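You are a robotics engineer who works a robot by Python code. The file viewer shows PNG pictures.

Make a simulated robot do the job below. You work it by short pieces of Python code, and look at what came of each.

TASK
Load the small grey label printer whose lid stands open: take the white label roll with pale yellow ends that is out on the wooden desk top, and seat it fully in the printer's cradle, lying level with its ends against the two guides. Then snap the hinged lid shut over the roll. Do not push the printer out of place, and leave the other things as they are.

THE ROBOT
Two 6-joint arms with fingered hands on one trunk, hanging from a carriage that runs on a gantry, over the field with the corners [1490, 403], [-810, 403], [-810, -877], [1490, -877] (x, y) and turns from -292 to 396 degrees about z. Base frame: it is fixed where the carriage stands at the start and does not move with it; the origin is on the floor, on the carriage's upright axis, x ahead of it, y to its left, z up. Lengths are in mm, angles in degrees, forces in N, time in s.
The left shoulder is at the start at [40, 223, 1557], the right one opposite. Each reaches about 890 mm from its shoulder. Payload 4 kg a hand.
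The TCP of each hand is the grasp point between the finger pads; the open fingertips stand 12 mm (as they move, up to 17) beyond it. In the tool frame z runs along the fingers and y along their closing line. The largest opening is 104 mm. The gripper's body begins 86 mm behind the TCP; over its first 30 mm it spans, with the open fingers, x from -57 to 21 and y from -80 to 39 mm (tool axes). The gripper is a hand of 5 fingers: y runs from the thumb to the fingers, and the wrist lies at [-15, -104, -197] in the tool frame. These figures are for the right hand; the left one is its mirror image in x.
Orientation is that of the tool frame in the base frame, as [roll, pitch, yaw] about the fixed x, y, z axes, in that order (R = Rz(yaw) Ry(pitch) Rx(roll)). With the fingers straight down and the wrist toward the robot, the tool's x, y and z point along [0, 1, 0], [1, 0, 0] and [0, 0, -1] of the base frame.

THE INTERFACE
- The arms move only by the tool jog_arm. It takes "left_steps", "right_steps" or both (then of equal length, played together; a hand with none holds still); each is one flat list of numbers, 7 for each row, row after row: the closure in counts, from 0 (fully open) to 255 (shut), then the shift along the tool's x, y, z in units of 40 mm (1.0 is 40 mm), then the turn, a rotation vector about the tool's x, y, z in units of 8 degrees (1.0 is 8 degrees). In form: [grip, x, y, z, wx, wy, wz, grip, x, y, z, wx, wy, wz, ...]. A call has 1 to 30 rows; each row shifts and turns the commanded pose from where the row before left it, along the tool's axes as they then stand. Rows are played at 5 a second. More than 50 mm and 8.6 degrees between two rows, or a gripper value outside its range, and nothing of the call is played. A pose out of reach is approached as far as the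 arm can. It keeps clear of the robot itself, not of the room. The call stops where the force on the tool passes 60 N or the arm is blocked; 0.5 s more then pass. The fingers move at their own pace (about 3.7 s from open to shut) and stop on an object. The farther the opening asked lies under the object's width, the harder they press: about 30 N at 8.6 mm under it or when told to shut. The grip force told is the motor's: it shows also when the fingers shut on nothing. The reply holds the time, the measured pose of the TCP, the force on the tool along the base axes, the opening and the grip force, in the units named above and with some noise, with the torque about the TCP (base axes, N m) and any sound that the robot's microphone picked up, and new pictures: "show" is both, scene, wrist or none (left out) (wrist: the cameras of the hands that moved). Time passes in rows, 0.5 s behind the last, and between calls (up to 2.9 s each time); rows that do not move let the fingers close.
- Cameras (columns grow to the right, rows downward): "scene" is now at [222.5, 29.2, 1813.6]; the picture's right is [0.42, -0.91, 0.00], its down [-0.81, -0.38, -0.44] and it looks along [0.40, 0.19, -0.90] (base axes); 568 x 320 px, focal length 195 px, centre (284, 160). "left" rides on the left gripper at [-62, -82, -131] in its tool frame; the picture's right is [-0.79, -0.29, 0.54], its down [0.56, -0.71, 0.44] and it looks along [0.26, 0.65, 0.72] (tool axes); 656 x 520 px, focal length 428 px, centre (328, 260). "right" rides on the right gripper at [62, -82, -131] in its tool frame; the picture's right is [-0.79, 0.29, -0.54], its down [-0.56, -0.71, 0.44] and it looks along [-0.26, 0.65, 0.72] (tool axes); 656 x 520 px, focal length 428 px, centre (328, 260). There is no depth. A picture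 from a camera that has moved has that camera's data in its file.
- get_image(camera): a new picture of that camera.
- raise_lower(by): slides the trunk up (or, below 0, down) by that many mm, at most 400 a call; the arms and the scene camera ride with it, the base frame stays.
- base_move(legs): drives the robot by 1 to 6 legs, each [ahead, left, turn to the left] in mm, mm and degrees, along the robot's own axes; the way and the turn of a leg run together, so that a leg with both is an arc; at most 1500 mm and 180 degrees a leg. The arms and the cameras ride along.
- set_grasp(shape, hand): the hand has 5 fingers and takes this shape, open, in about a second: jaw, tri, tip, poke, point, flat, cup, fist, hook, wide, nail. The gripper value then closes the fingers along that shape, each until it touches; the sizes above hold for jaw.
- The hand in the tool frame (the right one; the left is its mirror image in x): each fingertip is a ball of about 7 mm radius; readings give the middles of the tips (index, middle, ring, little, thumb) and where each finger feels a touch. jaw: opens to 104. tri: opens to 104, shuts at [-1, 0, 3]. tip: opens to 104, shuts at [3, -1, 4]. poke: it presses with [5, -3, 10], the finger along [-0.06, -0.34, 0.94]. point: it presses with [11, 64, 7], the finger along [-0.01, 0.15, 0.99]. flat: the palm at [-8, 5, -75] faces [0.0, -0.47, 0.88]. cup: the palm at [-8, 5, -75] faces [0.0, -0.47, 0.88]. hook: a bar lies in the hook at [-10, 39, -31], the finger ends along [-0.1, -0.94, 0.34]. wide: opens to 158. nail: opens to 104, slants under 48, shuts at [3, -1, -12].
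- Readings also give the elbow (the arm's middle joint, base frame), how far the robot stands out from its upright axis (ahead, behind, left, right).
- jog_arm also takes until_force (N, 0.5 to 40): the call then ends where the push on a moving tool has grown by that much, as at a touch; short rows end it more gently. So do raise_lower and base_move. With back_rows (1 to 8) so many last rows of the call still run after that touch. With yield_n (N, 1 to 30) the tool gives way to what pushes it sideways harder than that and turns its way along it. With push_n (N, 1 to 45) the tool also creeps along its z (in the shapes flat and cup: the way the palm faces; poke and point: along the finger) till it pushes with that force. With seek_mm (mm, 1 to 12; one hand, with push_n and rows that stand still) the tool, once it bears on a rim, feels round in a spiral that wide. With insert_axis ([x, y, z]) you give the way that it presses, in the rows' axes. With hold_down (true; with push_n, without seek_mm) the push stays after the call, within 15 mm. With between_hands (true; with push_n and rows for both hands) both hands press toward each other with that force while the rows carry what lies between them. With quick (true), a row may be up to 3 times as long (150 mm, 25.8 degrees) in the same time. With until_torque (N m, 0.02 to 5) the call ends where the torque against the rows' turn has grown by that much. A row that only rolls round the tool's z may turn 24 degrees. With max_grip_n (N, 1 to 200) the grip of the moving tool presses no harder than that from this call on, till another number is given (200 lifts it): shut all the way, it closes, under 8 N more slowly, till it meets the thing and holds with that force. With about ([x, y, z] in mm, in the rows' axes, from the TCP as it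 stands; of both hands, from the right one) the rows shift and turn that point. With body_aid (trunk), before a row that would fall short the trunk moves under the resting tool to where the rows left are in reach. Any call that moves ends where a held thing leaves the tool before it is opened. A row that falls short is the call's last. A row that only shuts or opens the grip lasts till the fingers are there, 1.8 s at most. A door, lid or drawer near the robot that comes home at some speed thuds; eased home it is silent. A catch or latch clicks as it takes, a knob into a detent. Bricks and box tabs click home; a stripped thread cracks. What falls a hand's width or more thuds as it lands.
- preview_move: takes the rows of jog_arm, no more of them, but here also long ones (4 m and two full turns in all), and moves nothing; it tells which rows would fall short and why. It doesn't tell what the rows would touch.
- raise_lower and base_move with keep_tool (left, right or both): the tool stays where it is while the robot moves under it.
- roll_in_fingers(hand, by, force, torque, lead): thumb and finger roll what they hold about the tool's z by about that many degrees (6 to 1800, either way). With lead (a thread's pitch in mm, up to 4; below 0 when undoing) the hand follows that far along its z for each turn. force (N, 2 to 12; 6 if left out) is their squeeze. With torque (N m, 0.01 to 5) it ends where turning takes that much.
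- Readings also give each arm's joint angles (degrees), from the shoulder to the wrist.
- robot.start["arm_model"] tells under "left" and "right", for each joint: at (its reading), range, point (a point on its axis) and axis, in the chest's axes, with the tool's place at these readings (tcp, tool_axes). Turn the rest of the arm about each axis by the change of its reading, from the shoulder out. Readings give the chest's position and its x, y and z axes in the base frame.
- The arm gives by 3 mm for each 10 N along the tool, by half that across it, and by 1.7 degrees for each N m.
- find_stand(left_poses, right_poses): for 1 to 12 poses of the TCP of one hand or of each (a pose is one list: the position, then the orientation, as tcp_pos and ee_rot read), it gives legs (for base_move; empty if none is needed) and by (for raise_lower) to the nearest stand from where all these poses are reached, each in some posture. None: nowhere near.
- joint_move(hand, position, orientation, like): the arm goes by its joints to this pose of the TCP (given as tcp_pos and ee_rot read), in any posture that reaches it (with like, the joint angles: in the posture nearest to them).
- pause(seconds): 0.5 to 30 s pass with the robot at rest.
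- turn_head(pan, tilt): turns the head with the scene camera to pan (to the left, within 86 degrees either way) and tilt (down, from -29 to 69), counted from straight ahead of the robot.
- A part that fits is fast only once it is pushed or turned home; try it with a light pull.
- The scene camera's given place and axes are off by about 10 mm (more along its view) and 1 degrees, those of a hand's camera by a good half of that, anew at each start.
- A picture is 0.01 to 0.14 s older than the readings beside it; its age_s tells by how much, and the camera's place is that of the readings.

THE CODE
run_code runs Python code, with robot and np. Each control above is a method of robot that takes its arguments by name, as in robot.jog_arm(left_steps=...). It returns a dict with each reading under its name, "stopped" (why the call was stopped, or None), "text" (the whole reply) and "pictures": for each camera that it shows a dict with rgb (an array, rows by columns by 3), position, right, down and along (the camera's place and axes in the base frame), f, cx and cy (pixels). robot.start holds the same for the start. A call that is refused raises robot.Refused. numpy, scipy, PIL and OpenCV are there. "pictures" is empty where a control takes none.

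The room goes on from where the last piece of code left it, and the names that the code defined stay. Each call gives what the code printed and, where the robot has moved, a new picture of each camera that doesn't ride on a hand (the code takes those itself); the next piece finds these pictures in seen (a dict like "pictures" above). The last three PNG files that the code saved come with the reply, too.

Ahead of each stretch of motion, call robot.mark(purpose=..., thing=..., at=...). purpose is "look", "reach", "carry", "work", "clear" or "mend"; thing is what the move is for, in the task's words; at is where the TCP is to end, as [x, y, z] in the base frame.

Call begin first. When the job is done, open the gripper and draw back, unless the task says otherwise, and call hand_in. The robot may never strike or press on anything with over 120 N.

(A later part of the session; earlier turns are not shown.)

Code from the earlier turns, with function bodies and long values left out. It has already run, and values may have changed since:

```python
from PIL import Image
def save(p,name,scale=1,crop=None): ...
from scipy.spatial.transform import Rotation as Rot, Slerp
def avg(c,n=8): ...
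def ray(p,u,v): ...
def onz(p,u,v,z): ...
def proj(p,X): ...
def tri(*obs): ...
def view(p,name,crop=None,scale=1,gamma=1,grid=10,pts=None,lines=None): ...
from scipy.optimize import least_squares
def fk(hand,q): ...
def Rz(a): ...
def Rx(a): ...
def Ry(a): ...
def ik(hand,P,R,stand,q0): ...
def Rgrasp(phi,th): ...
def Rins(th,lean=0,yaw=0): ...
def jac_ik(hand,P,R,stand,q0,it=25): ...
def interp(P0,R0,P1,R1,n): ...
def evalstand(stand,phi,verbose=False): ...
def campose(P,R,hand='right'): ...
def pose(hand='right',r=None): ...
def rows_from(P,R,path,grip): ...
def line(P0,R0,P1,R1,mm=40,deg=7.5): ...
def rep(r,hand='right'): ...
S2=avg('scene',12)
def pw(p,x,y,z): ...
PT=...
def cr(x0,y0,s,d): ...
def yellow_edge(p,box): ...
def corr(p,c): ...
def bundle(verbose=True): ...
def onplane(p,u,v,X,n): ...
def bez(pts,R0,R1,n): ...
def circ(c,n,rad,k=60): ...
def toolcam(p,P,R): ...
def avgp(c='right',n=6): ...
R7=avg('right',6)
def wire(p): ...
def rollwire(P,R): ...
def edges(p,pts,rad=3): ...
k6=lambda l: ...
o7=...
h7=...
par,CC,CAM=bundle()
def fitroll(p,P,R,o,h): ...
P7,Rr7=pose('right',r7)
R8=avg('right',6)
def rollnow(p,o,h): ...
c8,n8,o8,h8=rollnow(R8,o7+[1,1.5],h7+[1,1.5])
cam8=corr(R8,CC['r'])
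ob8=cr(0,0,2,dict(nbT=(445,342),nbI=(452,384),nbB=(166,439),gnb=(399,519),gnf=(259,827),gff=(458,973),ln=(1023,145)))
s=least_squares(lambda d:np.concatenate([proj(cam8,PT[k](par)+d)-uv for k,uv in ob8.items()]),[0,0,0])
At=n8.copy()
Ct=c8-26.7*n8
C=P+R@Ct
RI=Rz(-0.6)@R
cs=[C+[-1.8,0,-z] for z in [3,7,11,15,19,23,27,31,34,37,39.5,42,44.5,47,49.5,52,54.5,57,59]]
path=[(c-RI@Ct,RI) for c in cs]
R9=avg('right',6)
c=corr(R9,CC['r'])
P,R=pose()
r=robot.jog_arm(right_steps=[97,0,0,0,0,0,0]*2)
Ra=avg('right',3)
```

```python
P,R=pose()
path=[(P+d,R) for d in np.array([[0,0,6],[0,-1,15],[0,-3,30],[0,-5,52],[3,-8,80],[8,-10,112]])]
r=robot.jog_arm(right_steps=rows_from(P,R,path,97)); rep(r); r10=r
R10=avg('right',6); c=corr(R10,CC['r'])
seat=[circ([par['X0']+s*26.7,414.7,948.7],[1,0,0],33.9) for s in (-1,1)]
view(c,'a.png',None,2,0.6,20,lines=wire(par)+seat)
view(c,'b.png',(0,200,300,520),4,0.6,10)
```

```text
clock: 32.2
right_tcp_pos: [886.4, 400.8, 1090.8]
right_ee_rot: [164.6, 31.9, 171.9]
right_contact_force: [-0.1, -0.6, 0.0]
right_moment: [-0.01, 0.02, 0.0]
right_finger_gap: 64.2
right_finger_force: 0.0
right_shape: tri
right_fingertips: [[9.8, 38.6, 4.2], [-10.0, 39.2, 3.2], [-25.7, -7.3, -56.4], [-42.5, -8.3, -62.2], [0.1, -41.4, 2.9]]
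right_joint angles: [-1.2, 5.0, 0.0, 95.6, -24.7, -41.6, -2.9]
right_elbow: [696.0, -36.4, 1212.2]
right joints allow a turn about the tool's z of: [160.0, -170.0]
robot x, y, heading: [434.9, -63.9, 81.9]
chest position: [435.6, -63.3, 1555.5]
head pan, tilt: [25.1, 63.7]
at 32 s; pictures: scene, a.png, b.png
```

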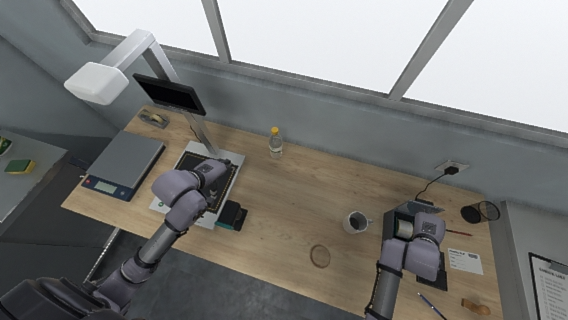

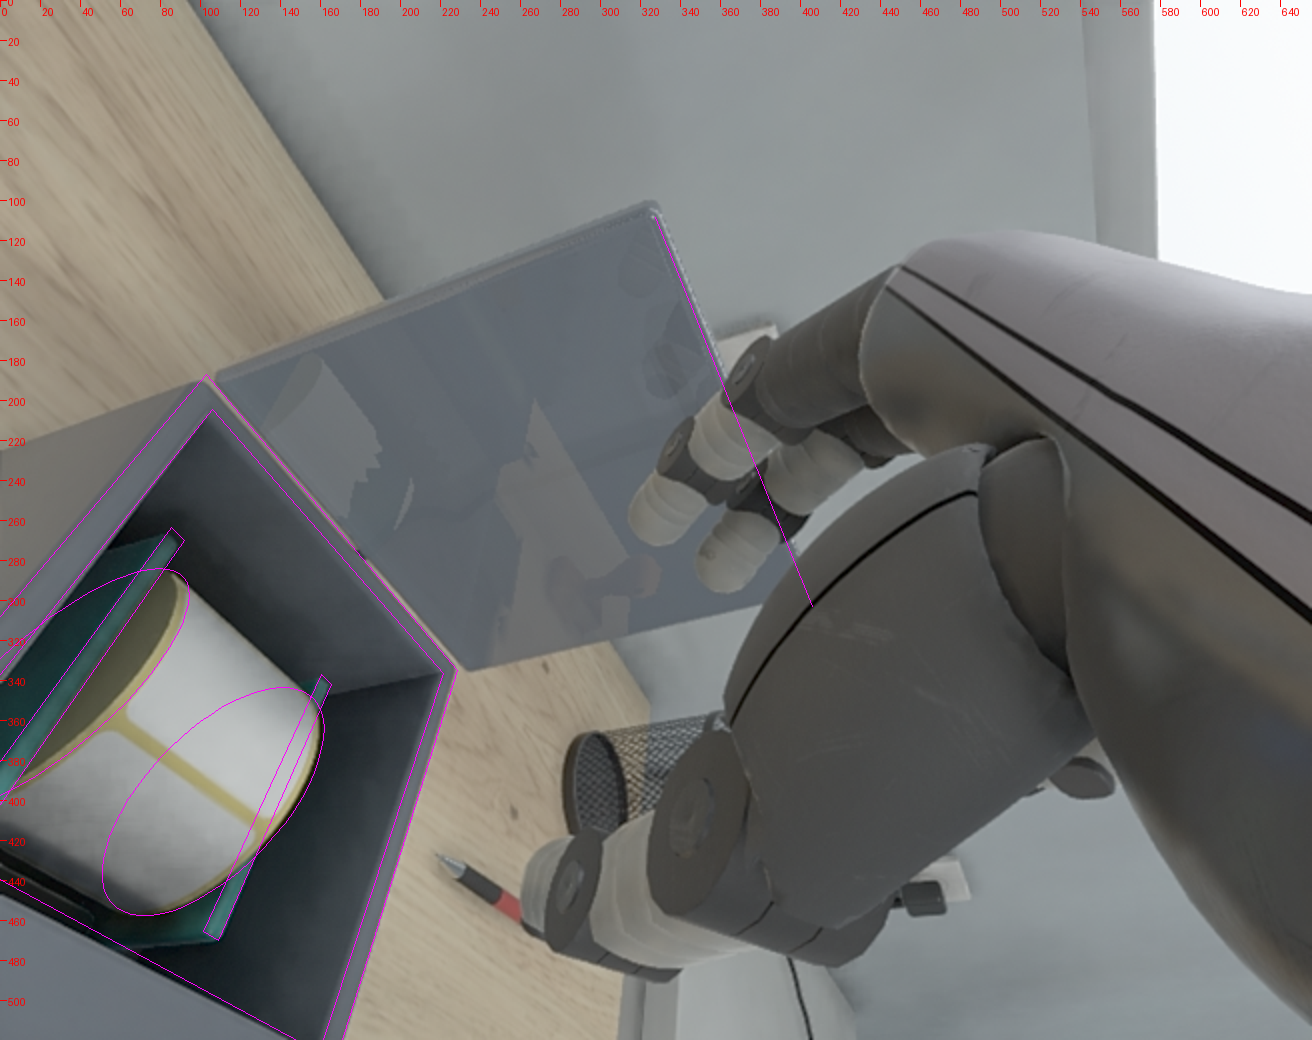

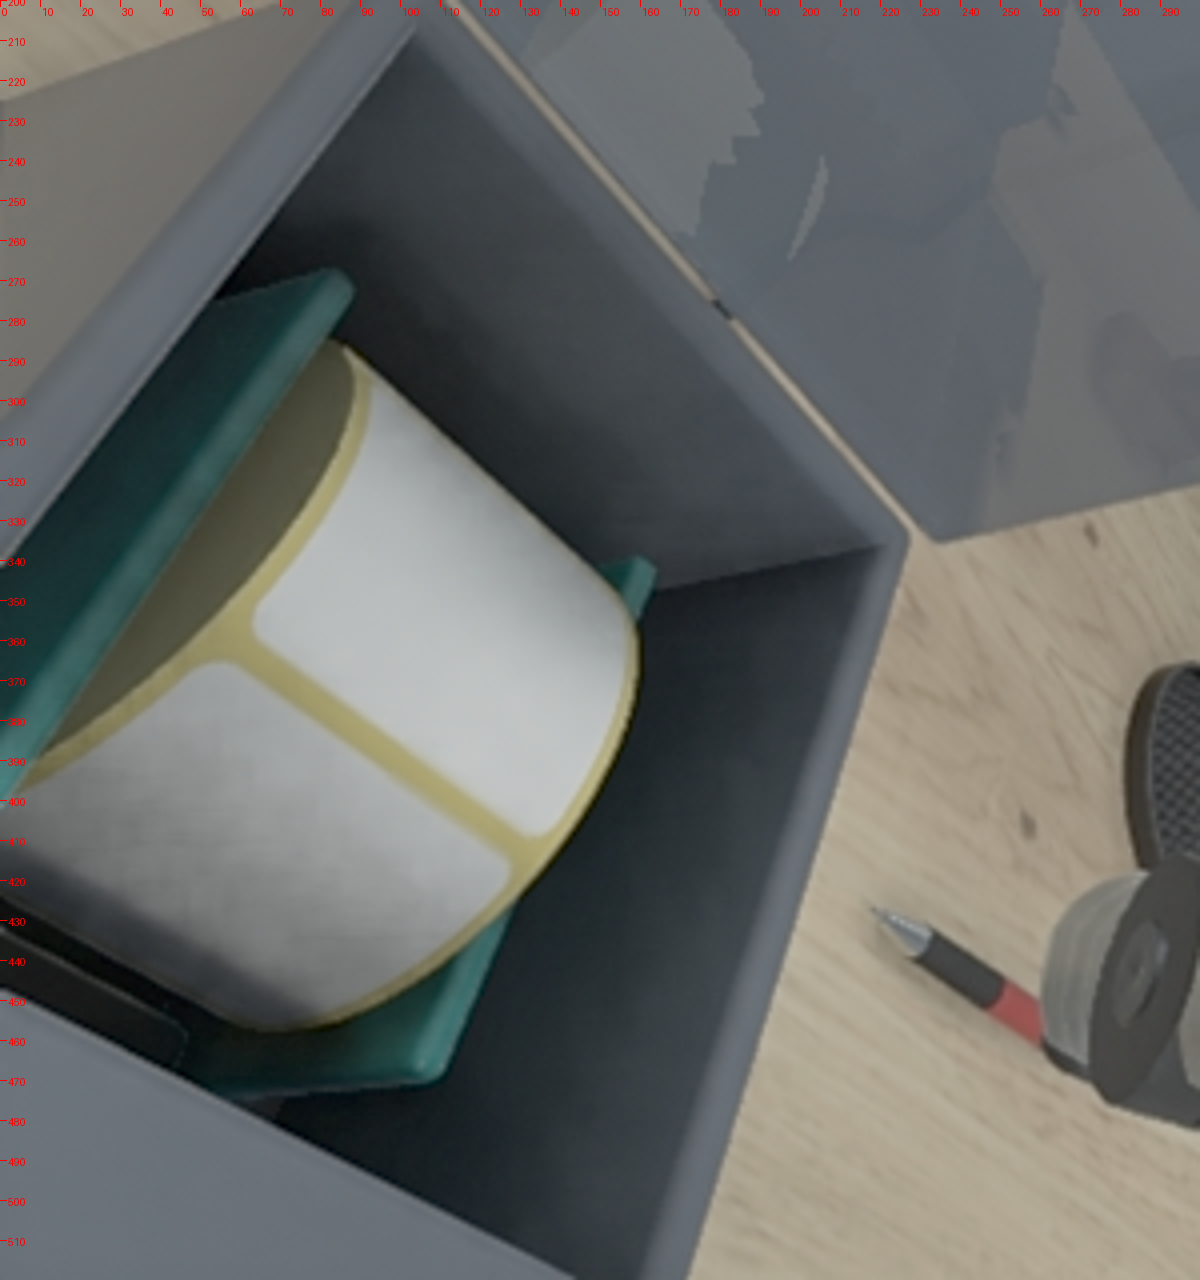

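```python
cam=corr(R10,CC['r']); k4=lambda l:[(u/4,200+v/4) for u,v in l]
ob=dict(zip(['gnb','gfb','gff','fbI','fbT','nbI'],k4([(346,270),(647,561),(431,1078),(884,543),(912,532),(421,27)])))
s=least_squares(lambda d:np.concatenate([proj(cam,PT[k](par)+d)-uv for k,uv in ob.items()]),[0,0,0]); dP=s.x; print('printer offset',s.x,s.fun)
near=k4([(340,343),(356,385),(345,445),(300,530),(230,607),(140,690),(50,752)]); far=k4([(625,608),(641,665),(622,750),(570,842),(510,908),(440,970),(350,1020),(280,1032)])
def f(x):
    n=Rz(x[3])@Ry(x[4])@[1,0,0]; return [np.linalg.norm(onplane(cam,*uv,x[:3]+s*26.7*n,n)-(x[:3]+s*26.7*n))-33.9 for s,l in ((-1,near),(1,far)) for uv in l]
s=least_squares(f,[890,415,949,0,0]); print('roll',s.x,s.x[:3]-dP,s.fun)
print(tri((CAM['L1'],133.3,100.3),(CAM['R2'],240,32),(CAM['S2'],417.5,200)),tri((CAM['L1'],133.3,82),(CAM['R2'],314,59),(CAM['S2'],434.3,204.6)))
print(onplane(CAM['L1'],120+118/6,25+478/6,[861,0,0],[1,0,0]))
for uv in [(325,100),(329,108)]: print(onplane(cam,*uv,[830,0,0],[1,0,0]))
```

```text
printer offset [ 0.25  0.09 -0.68] [ 1.99  0.01  0.83 -0.17 -2.83 -1.42 -0.1   1.52  0.35  2.3   0.16 -1.26]
roll [888.68 413.13 949.57   0.19  -0.72] [888.42 413.04 950.24] [-0.12 -0.85 -0.34  0.77 -0.04 -0.05 -0.59 -0.46 -0.03  0.44  0.64 -0.05
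  0.06 -0.18 -0.63]
(array([ 860.4,  489.5, 1102.9]), [0.4, 0.7, 0.9]) (array([ 918.2,  490.1, 1103.6]), [0.4, 0.6, 0.4])
[ 861.    488.72 1093.95]
[ 830.    482.95 1107.66]
[ 830.    472.35 1110.41]
at 32 s; pictures: none, as the robot has not moved
```

```python
Bt=np.array([0.6,58.4,3.2]); RLid=Rins(0,-15)
P,R=pose(); print(P+R@Bt)
Bs=np.array([[889,455,1122],[890,462,1139],[890,478,1145],[890,496,1142],[890,510,1130],[890,515,1111],[890,514,1092]],float)
rv=Rot.from_matrix(RLid@R.T).as_rotvec(); print(np.degrees(np.linalg.norm(rv)))
path=[]
for b,s_ in zip(Bs,[.13,.3,.47,.64,.81,.95,1]):
    Rk=Rot.from_rotvec(rv*s_).as_matrix()@R; path.append((b-Rk@Bt,Rk))
rows=rows_from(P,R,path,[97,70,45,20,0,0,0])
H=np.array([890,473.5,993.])
def ball(a,rad): return H+rad*np.array([0,-np.cos(np.radians(a)),np.sin(np.radians(a))])
angs=np.arange(106,17,-5.5); arc=[(ball(a,np.interp(a,[45,112],[89,106]))-RLid@Bt,RLid) for a in angs]
print(robot.preview_move(right_steps=rows+rows_from(*path[-1],arc+[(ball(4,89)-RLid@Bt,RLid)],0))['text'])
```

```text
[ 887.45  458.38 1101.03]
42.931430189243784
every row is in reach
right fingertips at the last pose, as now bent (base frame): [[882.0, 366.0, 1004.0], [901.0, 366.0, 1004.0], [917.0, 337.0, 1074.0], [933.0, 336.0, 1080.0], [891.0, 289.0, 1025.0]]
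at 32 s; pictures: scene
```

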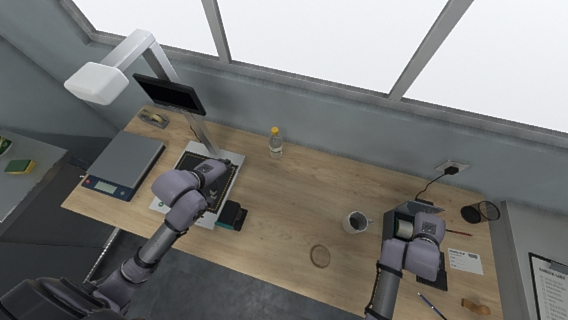

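```python
robot.mark(purpose='reach',thing='hinged lid',at=path[-1][0].tolist())
r=robot.jog_arm(right_steps=rows_from(P,R,path,[75,50,25,0,0,0,0])); rep(r)
P,R=pose(); print(P+R@Bt)
Ra=avg('right',3); view(Ra,'a.png',None,2,0.6,20)
```

```text
clock: 34.1
right_tcp_pos: [891.3, 459.0, 1111.5]
right_ee_rot: [-164.9, 0.0, 179.8]
right_contact_force: [0.4, 0.7, -0.8]
right_moment: [-0.01, -0.01, 0.0]
right_finger_gap: 97.5
right_finger_force: 0.0
right_shape: tri
right_fingertips: [[10.5, 53.9, 4.2], [-9.5, 59.0, 3.8], [-25.7, -7.3, -56.4], [-42.5, -8.3, -62.2], [0.7, -59.2, 2.7]]
right_joint angles: [30.1, 14.4, 0.0, 74.2, 17.4, -83.4, -11.5]
right_elbow: [772.8, 126.5, 1282.8]
right joints allow a turn about the tool's z of: [110.0, -50.0]
robot x, y, heading: [434.8, -63.9, 81.9]
chest position: [435.6, -63.3, 1555.6]
head pan, tilt: [25.1, 63.7]
[ 890.89  514.55 1093.2 ]
at 36 s; pictures: scene, a.png
```

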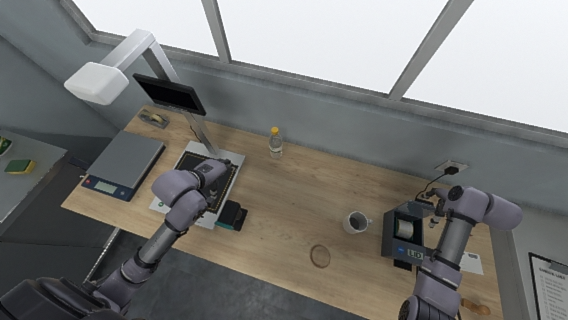

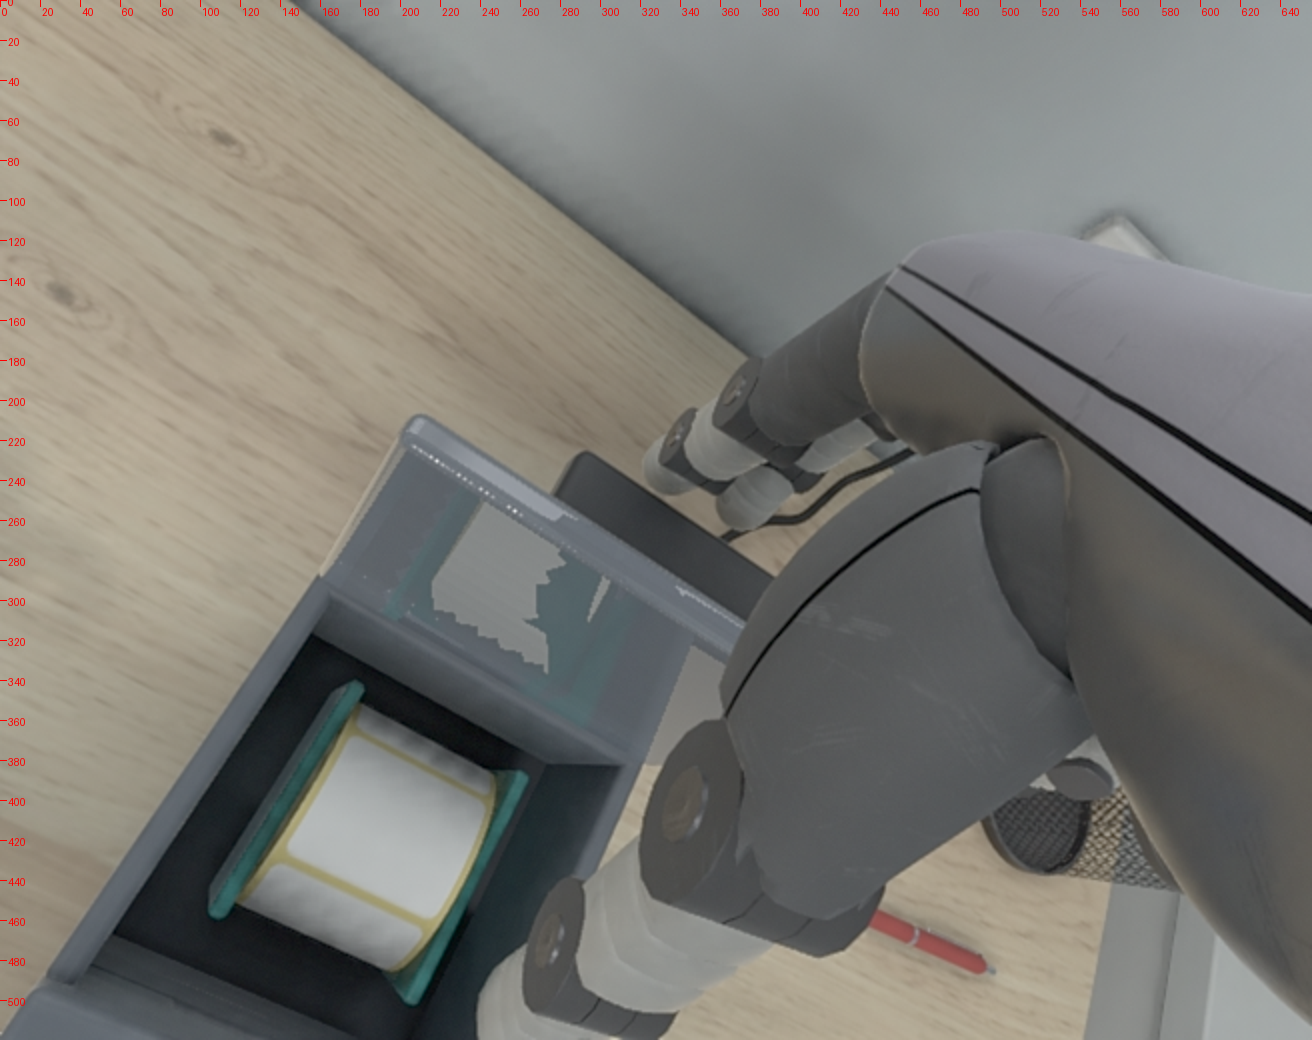

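```python
robot.mark(purpose='work',thing='hinged lid',at=(ball(6.5,89)-RLid@Bt).tolist())
P,R=pose()
r=robot.jog_arm(right_steps=rows_from(P,R,arc,0),until_force=6); rep(r)
P,R=pose(); print(P+R@Bt)
Ra=avg('right',3); view(corr(Ra,CC['r']),'a.png',None,2,0.6,20,lines=wire(par)[:3]+wire(par)[-1:])
```

```text
clock: 43.4
right_tcp_pos: [891.0, 332.5, 1037.0]
right_ee_rot: [-165.0, 0.0, -179.8]
right_contact_force: [-0.1, 0.5, -0.5]
right_moment: [-0.01, -0.01, -0.02]
right_finger_gap: 97.5
right_finger_force: 0.1
right_shape: tri
right_fingertips: [[10.8, 56.0, 3.7], [-9.5, 59.0, 3.8], [-25.7, -7.3, -56.4], [-42.5, -8.3, -62.2], [0.7, -59.2, 2.7]]
right_joint angles: [5.0, 21.7, 0.0, 93.5, 24.6, -76.4, -7.1]
right_elbow: [795.4, -17.7, 1240.0]
right joints allow a turn about the tool's z of: [150.0, -90.0]
robot x, y, heading: [434.8, -63.9, 81.9]
chest position: [435.6, -63.3, 1555.6]
head pan, tilt: [25.1, 63.7]
heard: click
[ 890.21  388.08 1018.79]
at 45 s; pictures: scene, a.png
```

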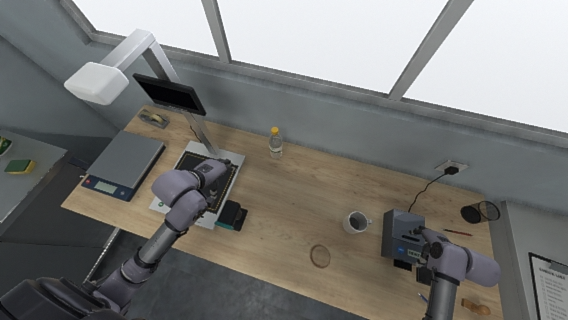

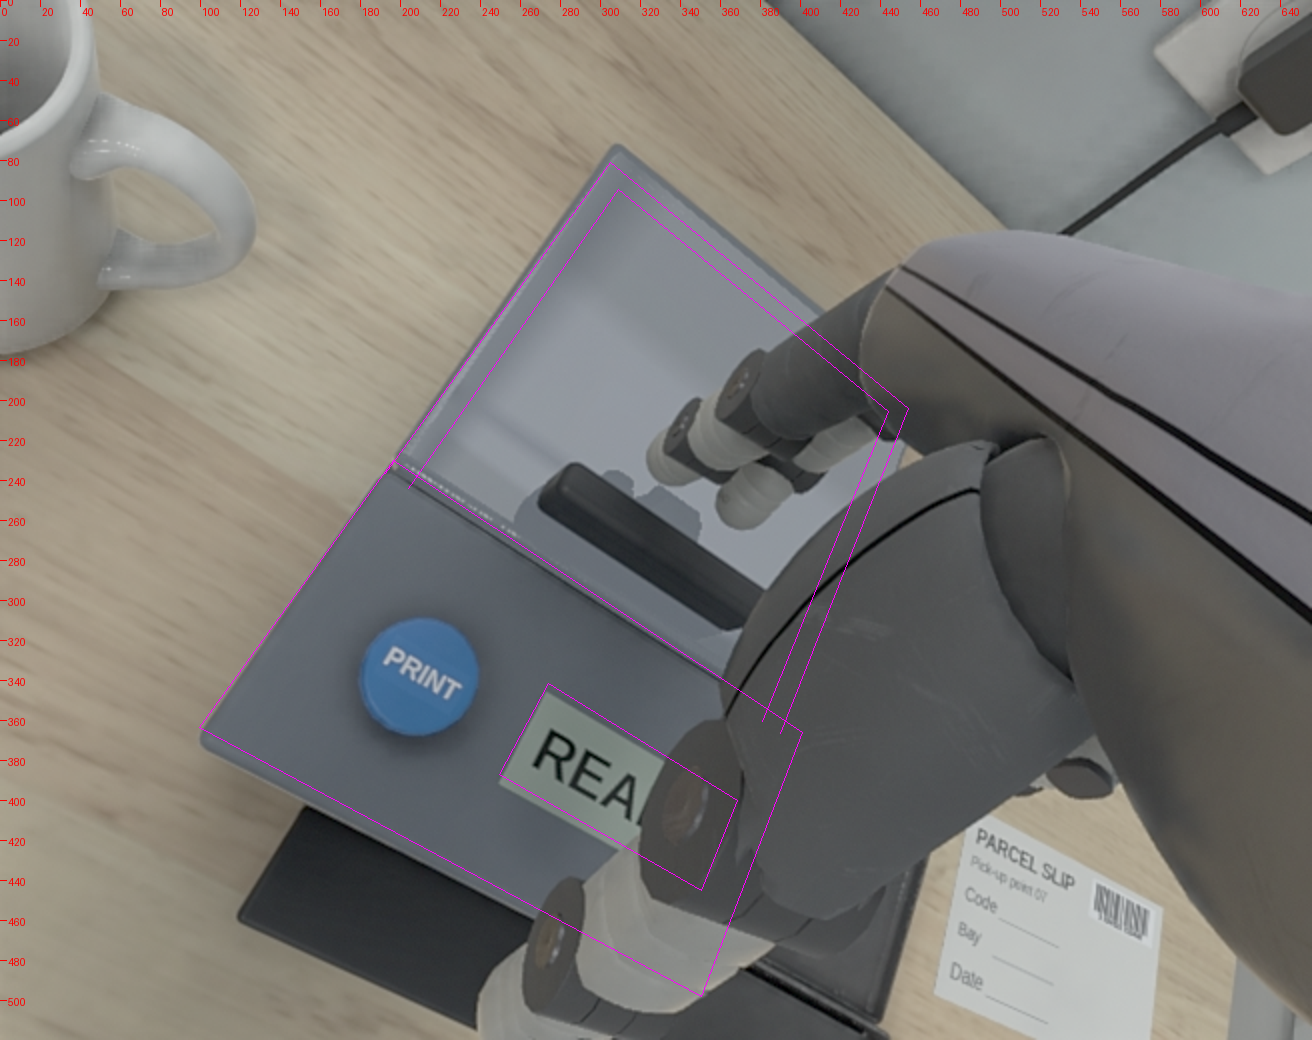

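```python
P,R=pose(); Rb=Ra
path=[(P+[0,-1,-z],R) for z in [4,8,11,13.5,16,18,20,22]]
r=robot.jog_arm(right_steps=rows_from(P,R,path,0),until_force=8); rep(r)
P,R=pose(); print(P+R@Bt)
Ra=avg('right',3); view(corr(Ra,CC['r']),'a.png',None,2,0.6,20,lines=wire(par)[:3]+wire(par)[-1:])
```

```text
clock: 49.2
right_tcp_pos: [890.9, 333.0, 1026.3]
right_ee_rot: [-165.6, -0.1, -179.6]
right_contact_force: [-0.3, -0.5, 2.5]
right_moment: [0.19, -0.02, 0.02]
right_finger_gap: 97.5
right_finger_force: 0.0
right_shape: tri
right_fingertips: [[10.4, 57.5, 4.4], [-10.1, 59.8, 4.2], [-25.7, -7.3, -56.4], [-42.5, -8.3, -62.2], [0.7, -59.2, 2.7]]
right_touch: [-, [-9.9, 62.8, 11.1], -, -, -]
right_joint angles: [4.6, 21.4, 0.0, 92.1, 24.6, -74.1, -7.9]
right_elbow: [795.0, -17.5, 1239.8]
right joints allow a turn about the tool's z of: [150.0, -90.0]
robot x, y, heading: [434.9, -63.9, 81.9]
chest position: [435.7, -63.3, 1555.5]
head pan, tilt: [25.1, 63.7]
stopped in row 6 (right hand): the force on the tool changed by as much as was asked; the commanded pose now lies on the row's line, as far along as the tool got
[ 889.88  388.76 1008.68]
at 51 s; pictures: scene, a.png
```

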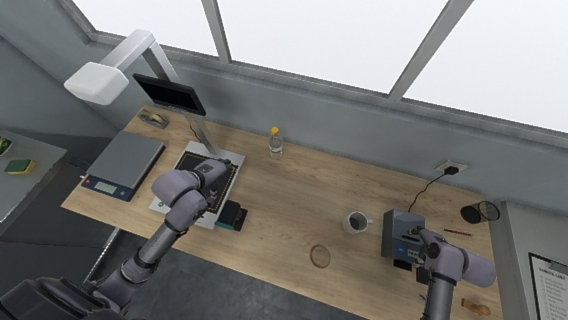

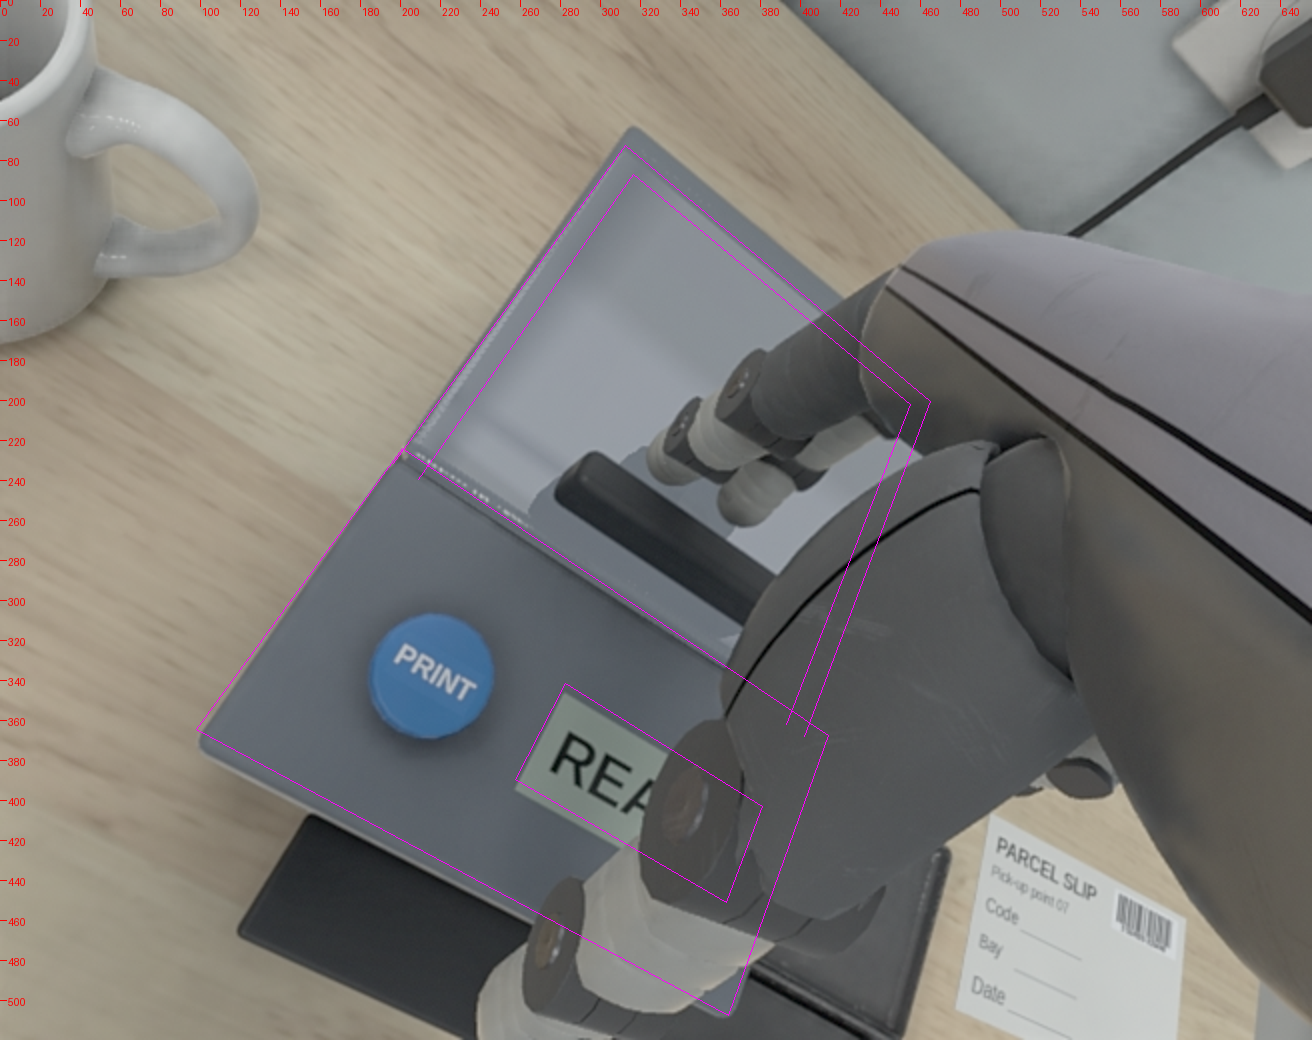

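```python
P,R=pose(); Pe=np.array([870,270,1130.]); Re=Rz(-15)@Rins(0,0)
robot.mark(purpose='clear',thing='hinged lid',at=Pe.tolist())
path=[(P+[0,0,15],R),(P+[0,-1,38],R)]+bez([P+[0,-1,38],P+[0,-10,85],Pe],R,Re,4)
r=robot.jog_arm(right_steps=rows_from(P,R,path,0)); rep(r)
Ra=avg('right',4); view(corr(Ra,CC['r']),'a.png',None,2,0.7,20)
S9=avg('scene',8)
Image.fromarray(np.concatenate([S2['rgb'][20:,40:520],S9['rgb'][20:,40:520]],0).astype(np.uint8)).resize((1200,1500),Image.BICUBIC).save('b.png')
```

```text
clock: 53.4
right_tcp_pos: [869.4, 270.4, 1130.5]
right_ee_rot: [-179.6, 0.1, 164.8]
right_contact_force: [1.3, 0.5, 0.8]
right_moment: [-0.04, -0.01, -0.04]
right_finger_gap: 97.6
right_finger_force: 0.0
right_shape: tri
right_fingertips: [[10.4, 57.5, 4.4], [-10.0, 59.5, 3.5], [-25.7, -7.3, -56.4], [-42.5, -8.3, -62.2], [0.7, -59.2, 2.7]]
right_joint angles: [-19.0, 33.4, 0.0, 125.7, 15.5, -68.5, 27.8]
right_elbow: [842.8, -148.4, 1275.9]
right joints allow a turn about the tool's z of: [100.0, -120.0]
robot x, y, heading: [434.8, -63.9, 81.9]
chest position: [435.6, -63.1, 1555.5]
head pan, tilt: [25.1, 63.7]
at 61 s; pictures: scene, a.png, b.png
```

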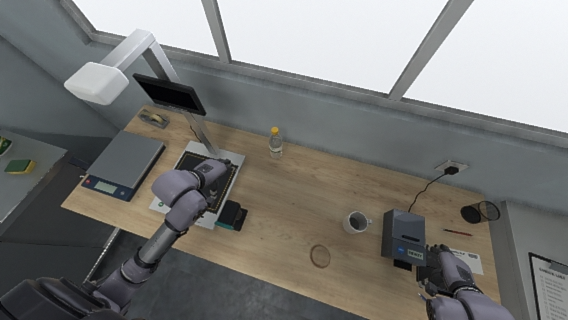

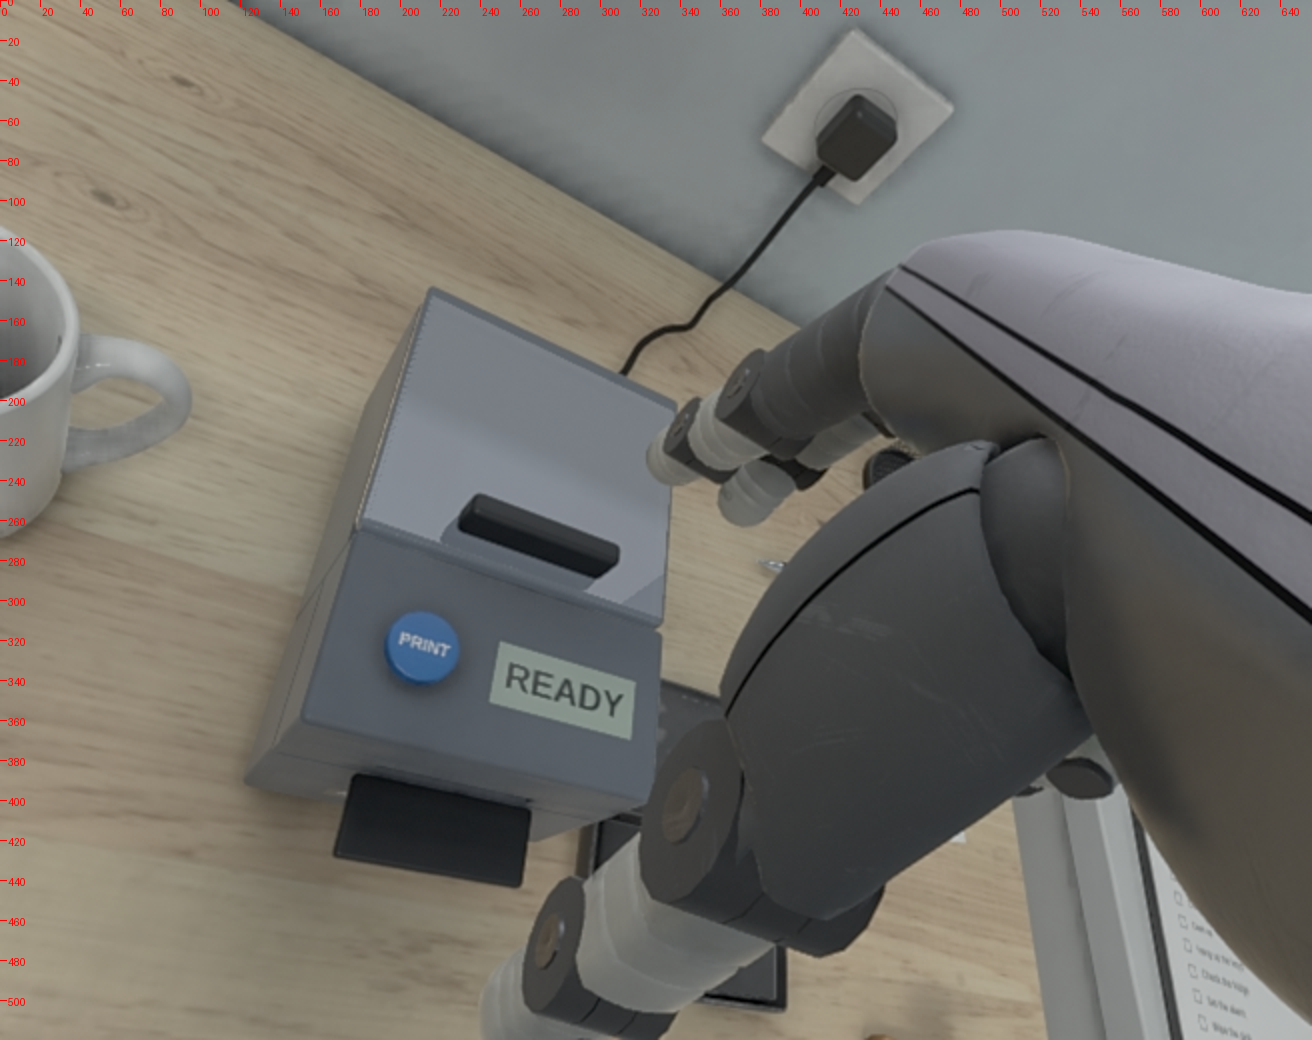

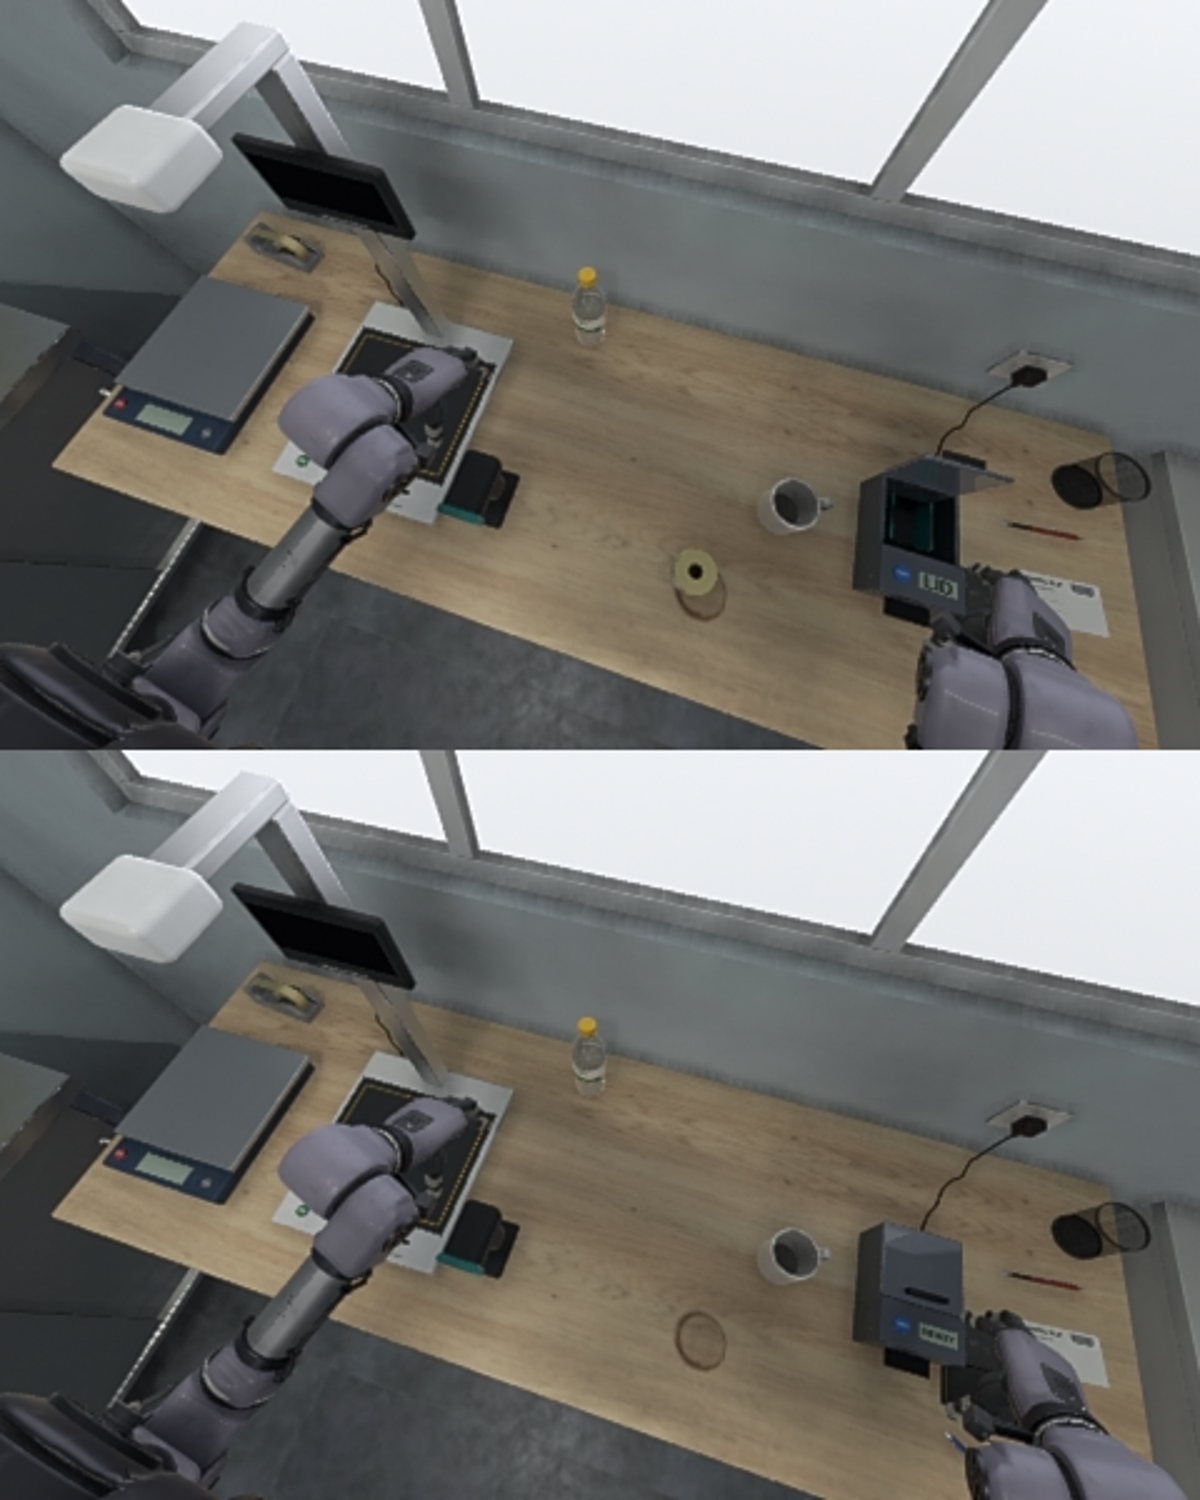

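```python
Rf=avg('right',8); cam=corr(Rf,CC['r'])
view(cam,'a.png',(150,130,350,330),6,0.7,10)
view(corr(Rb,CC['r']),'b.png',(160,60,340,280),6,0.7,10)
```

```text
at 67 s; pictures: a.png, b.png
```

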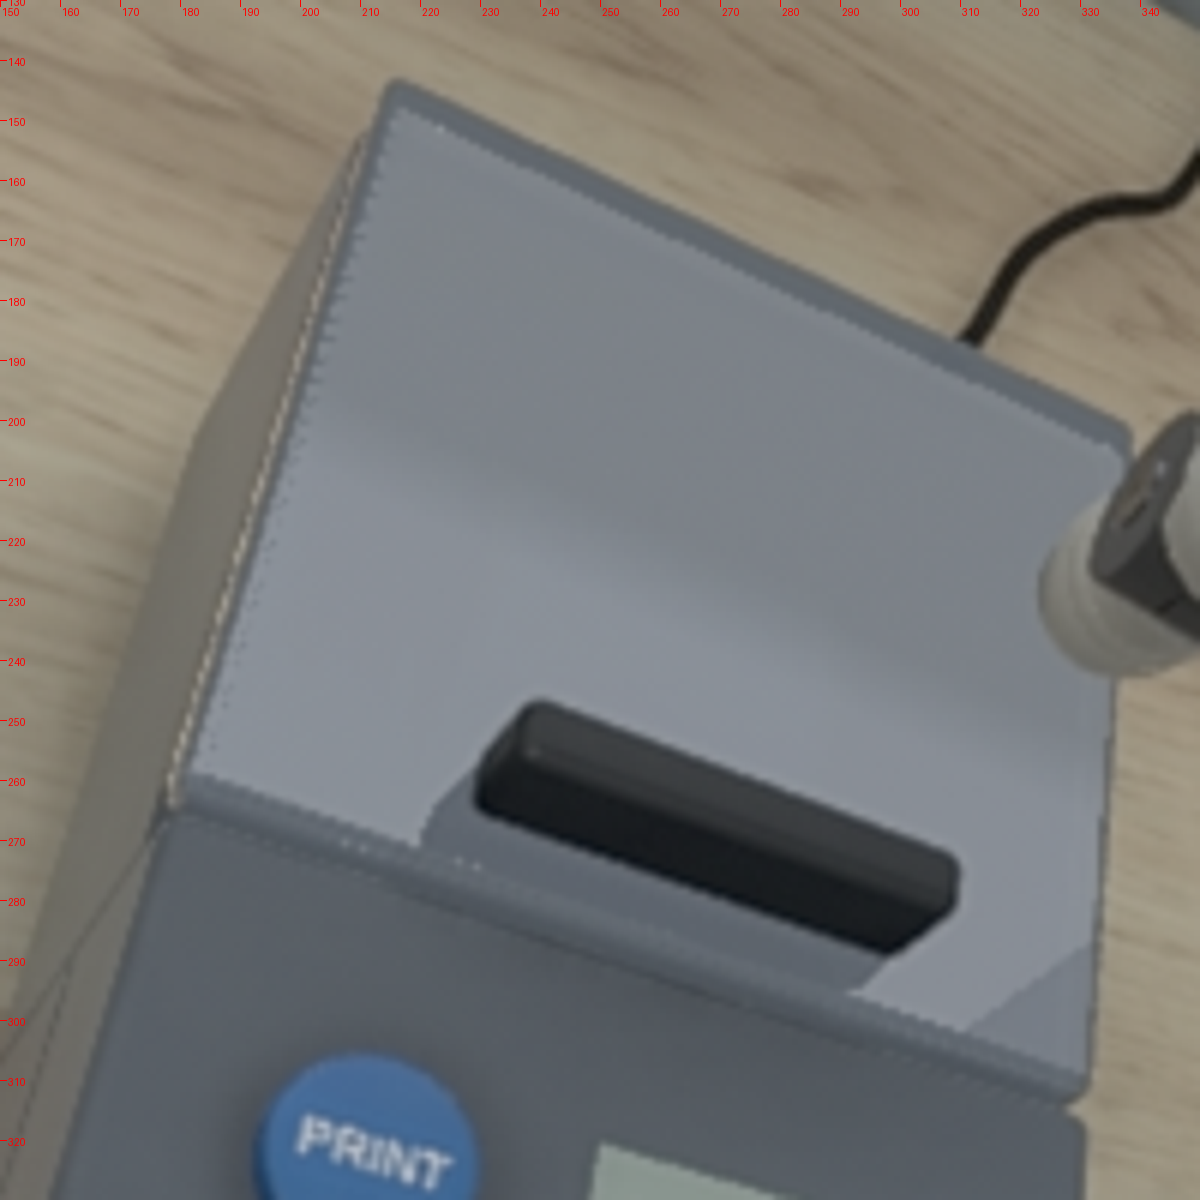

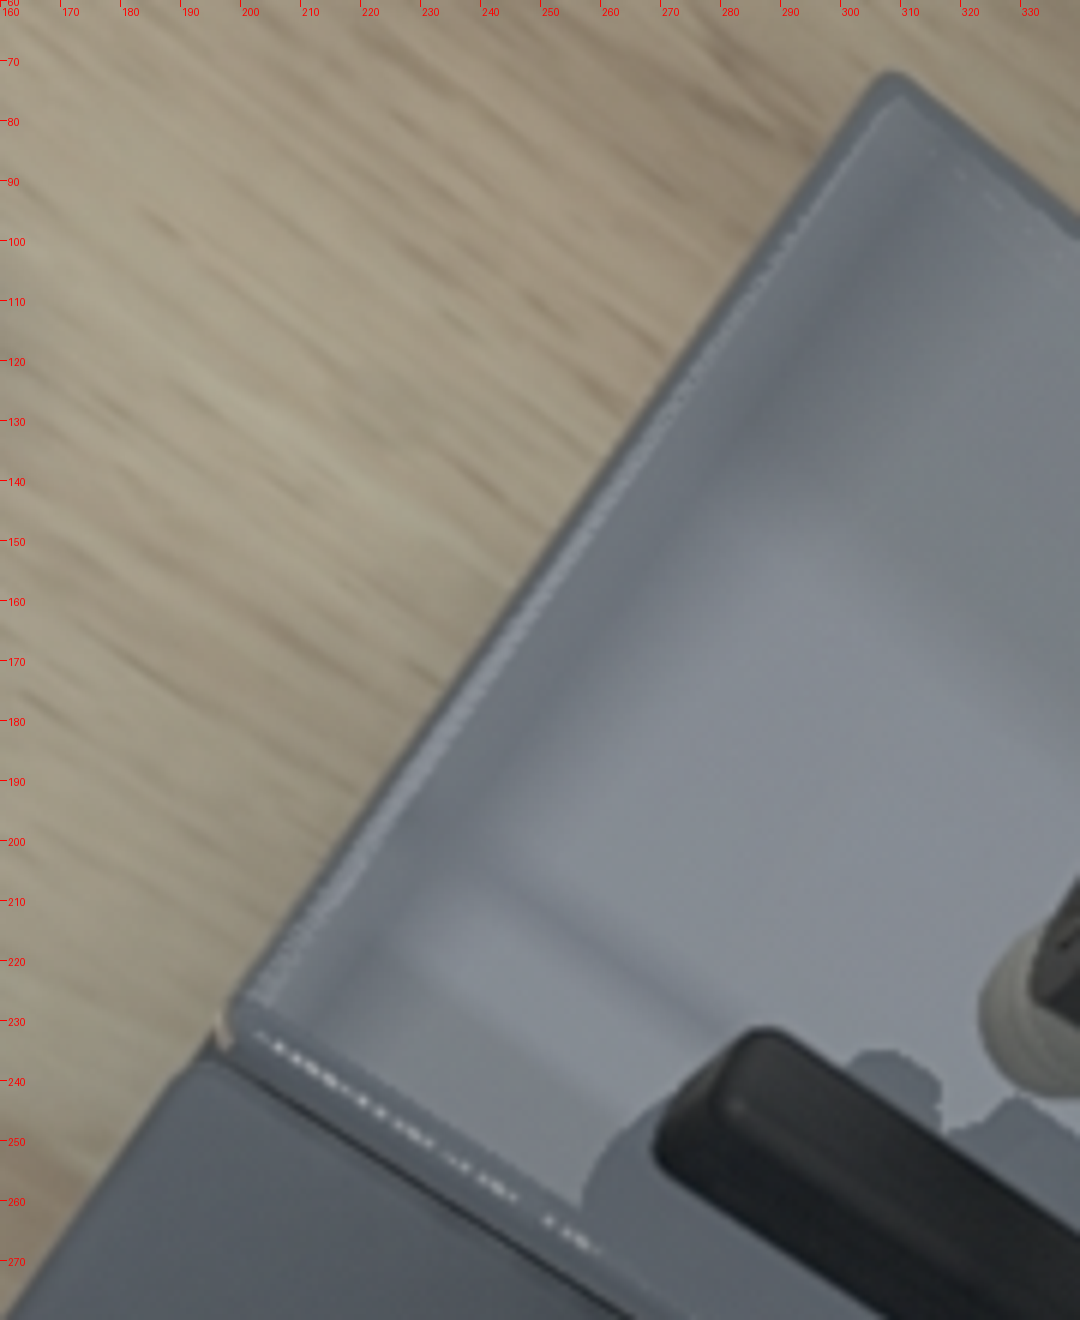

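```python
cb=corr(Rb,CC['r'])
A=lambda u,v:(150+u/6,130+v/6); B=lambda u,v:(160+u/6,60+v/6)
for n,a,b in [('lid back near',(394,76),(890,68)),('lid back near inner',(399,108),(897,95)),('lid front near inner',(190,771),(248,993)),('lid front near',(180,797),(224,1020)),('deck near',(168,815),(205,1056)),('tab top',(533,753),(735,1103)),('tab foot',(474,805),(653,1152))]:
    print(n,tri((cam,*A(*a)),(cb,*B(*b))))
print('button',tri((cam,212,322.5),(cb,210,338)),'disp',tri((cam,249.7,320.5),(cb,273.3,346)))
for n,a,b in [('back',(390,76),(1136,427)),('front',(179,797),(1090,1098)),('deck',(166,813),(1087,1119))]:
    print(n,[(z,round(np.linalg.norm(onz(cam,*A(*a),z)-onz(cam,*A(*b),z)),1)) for z in (994,997,1000,1003)])
```

```text
lid back near (array([827.7, 472.1, 998.5]), [0.4, 0.4])
lid back near inner (array([829.7, 469.2, 997.8]), [0.6, 0.6])
lid front near inner (array([829.5, 357.4, 999.9]), [0.1, 0.1])
lid front near (array([829.4, 355.1, 998. ]), [0.2, 0.2])
deck near (array([829.3, 352.8, 996.6]), [0.3, 0.3])
tab top (array([ 862.1,  363.9, 1018.8]), [0.0, 0.0])
tab foot (array([ 860.8,  363.3, 1004.4]), [0.2, 0.2])
button (array([ 857.9,  315.7, 1008.6]), [0.2, 0.2]) disp (array([ 884.4,  327.6, 1002.9]), [0.2, 0.2])
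back [(994, np.float64(125.7)), (997, np.float64(124.3)), (1000, np.float64(122.9)), (1003, np.float64(121.5))]
front [(994, np.float64(124.5)), (997, np.float64(123.2)), (1000, np.float64(121.8)), (1003, np.float64(120.4))]
deck [(994, np.float64(125.1)), (997, np.float64(123.7)), (1000, np.float64(122.3)), (1003, np.float64(120.9))]
at 67 s; pictures: none, as the robot has not moved
```

Request:
hand_in()

```text
Handed in.
```

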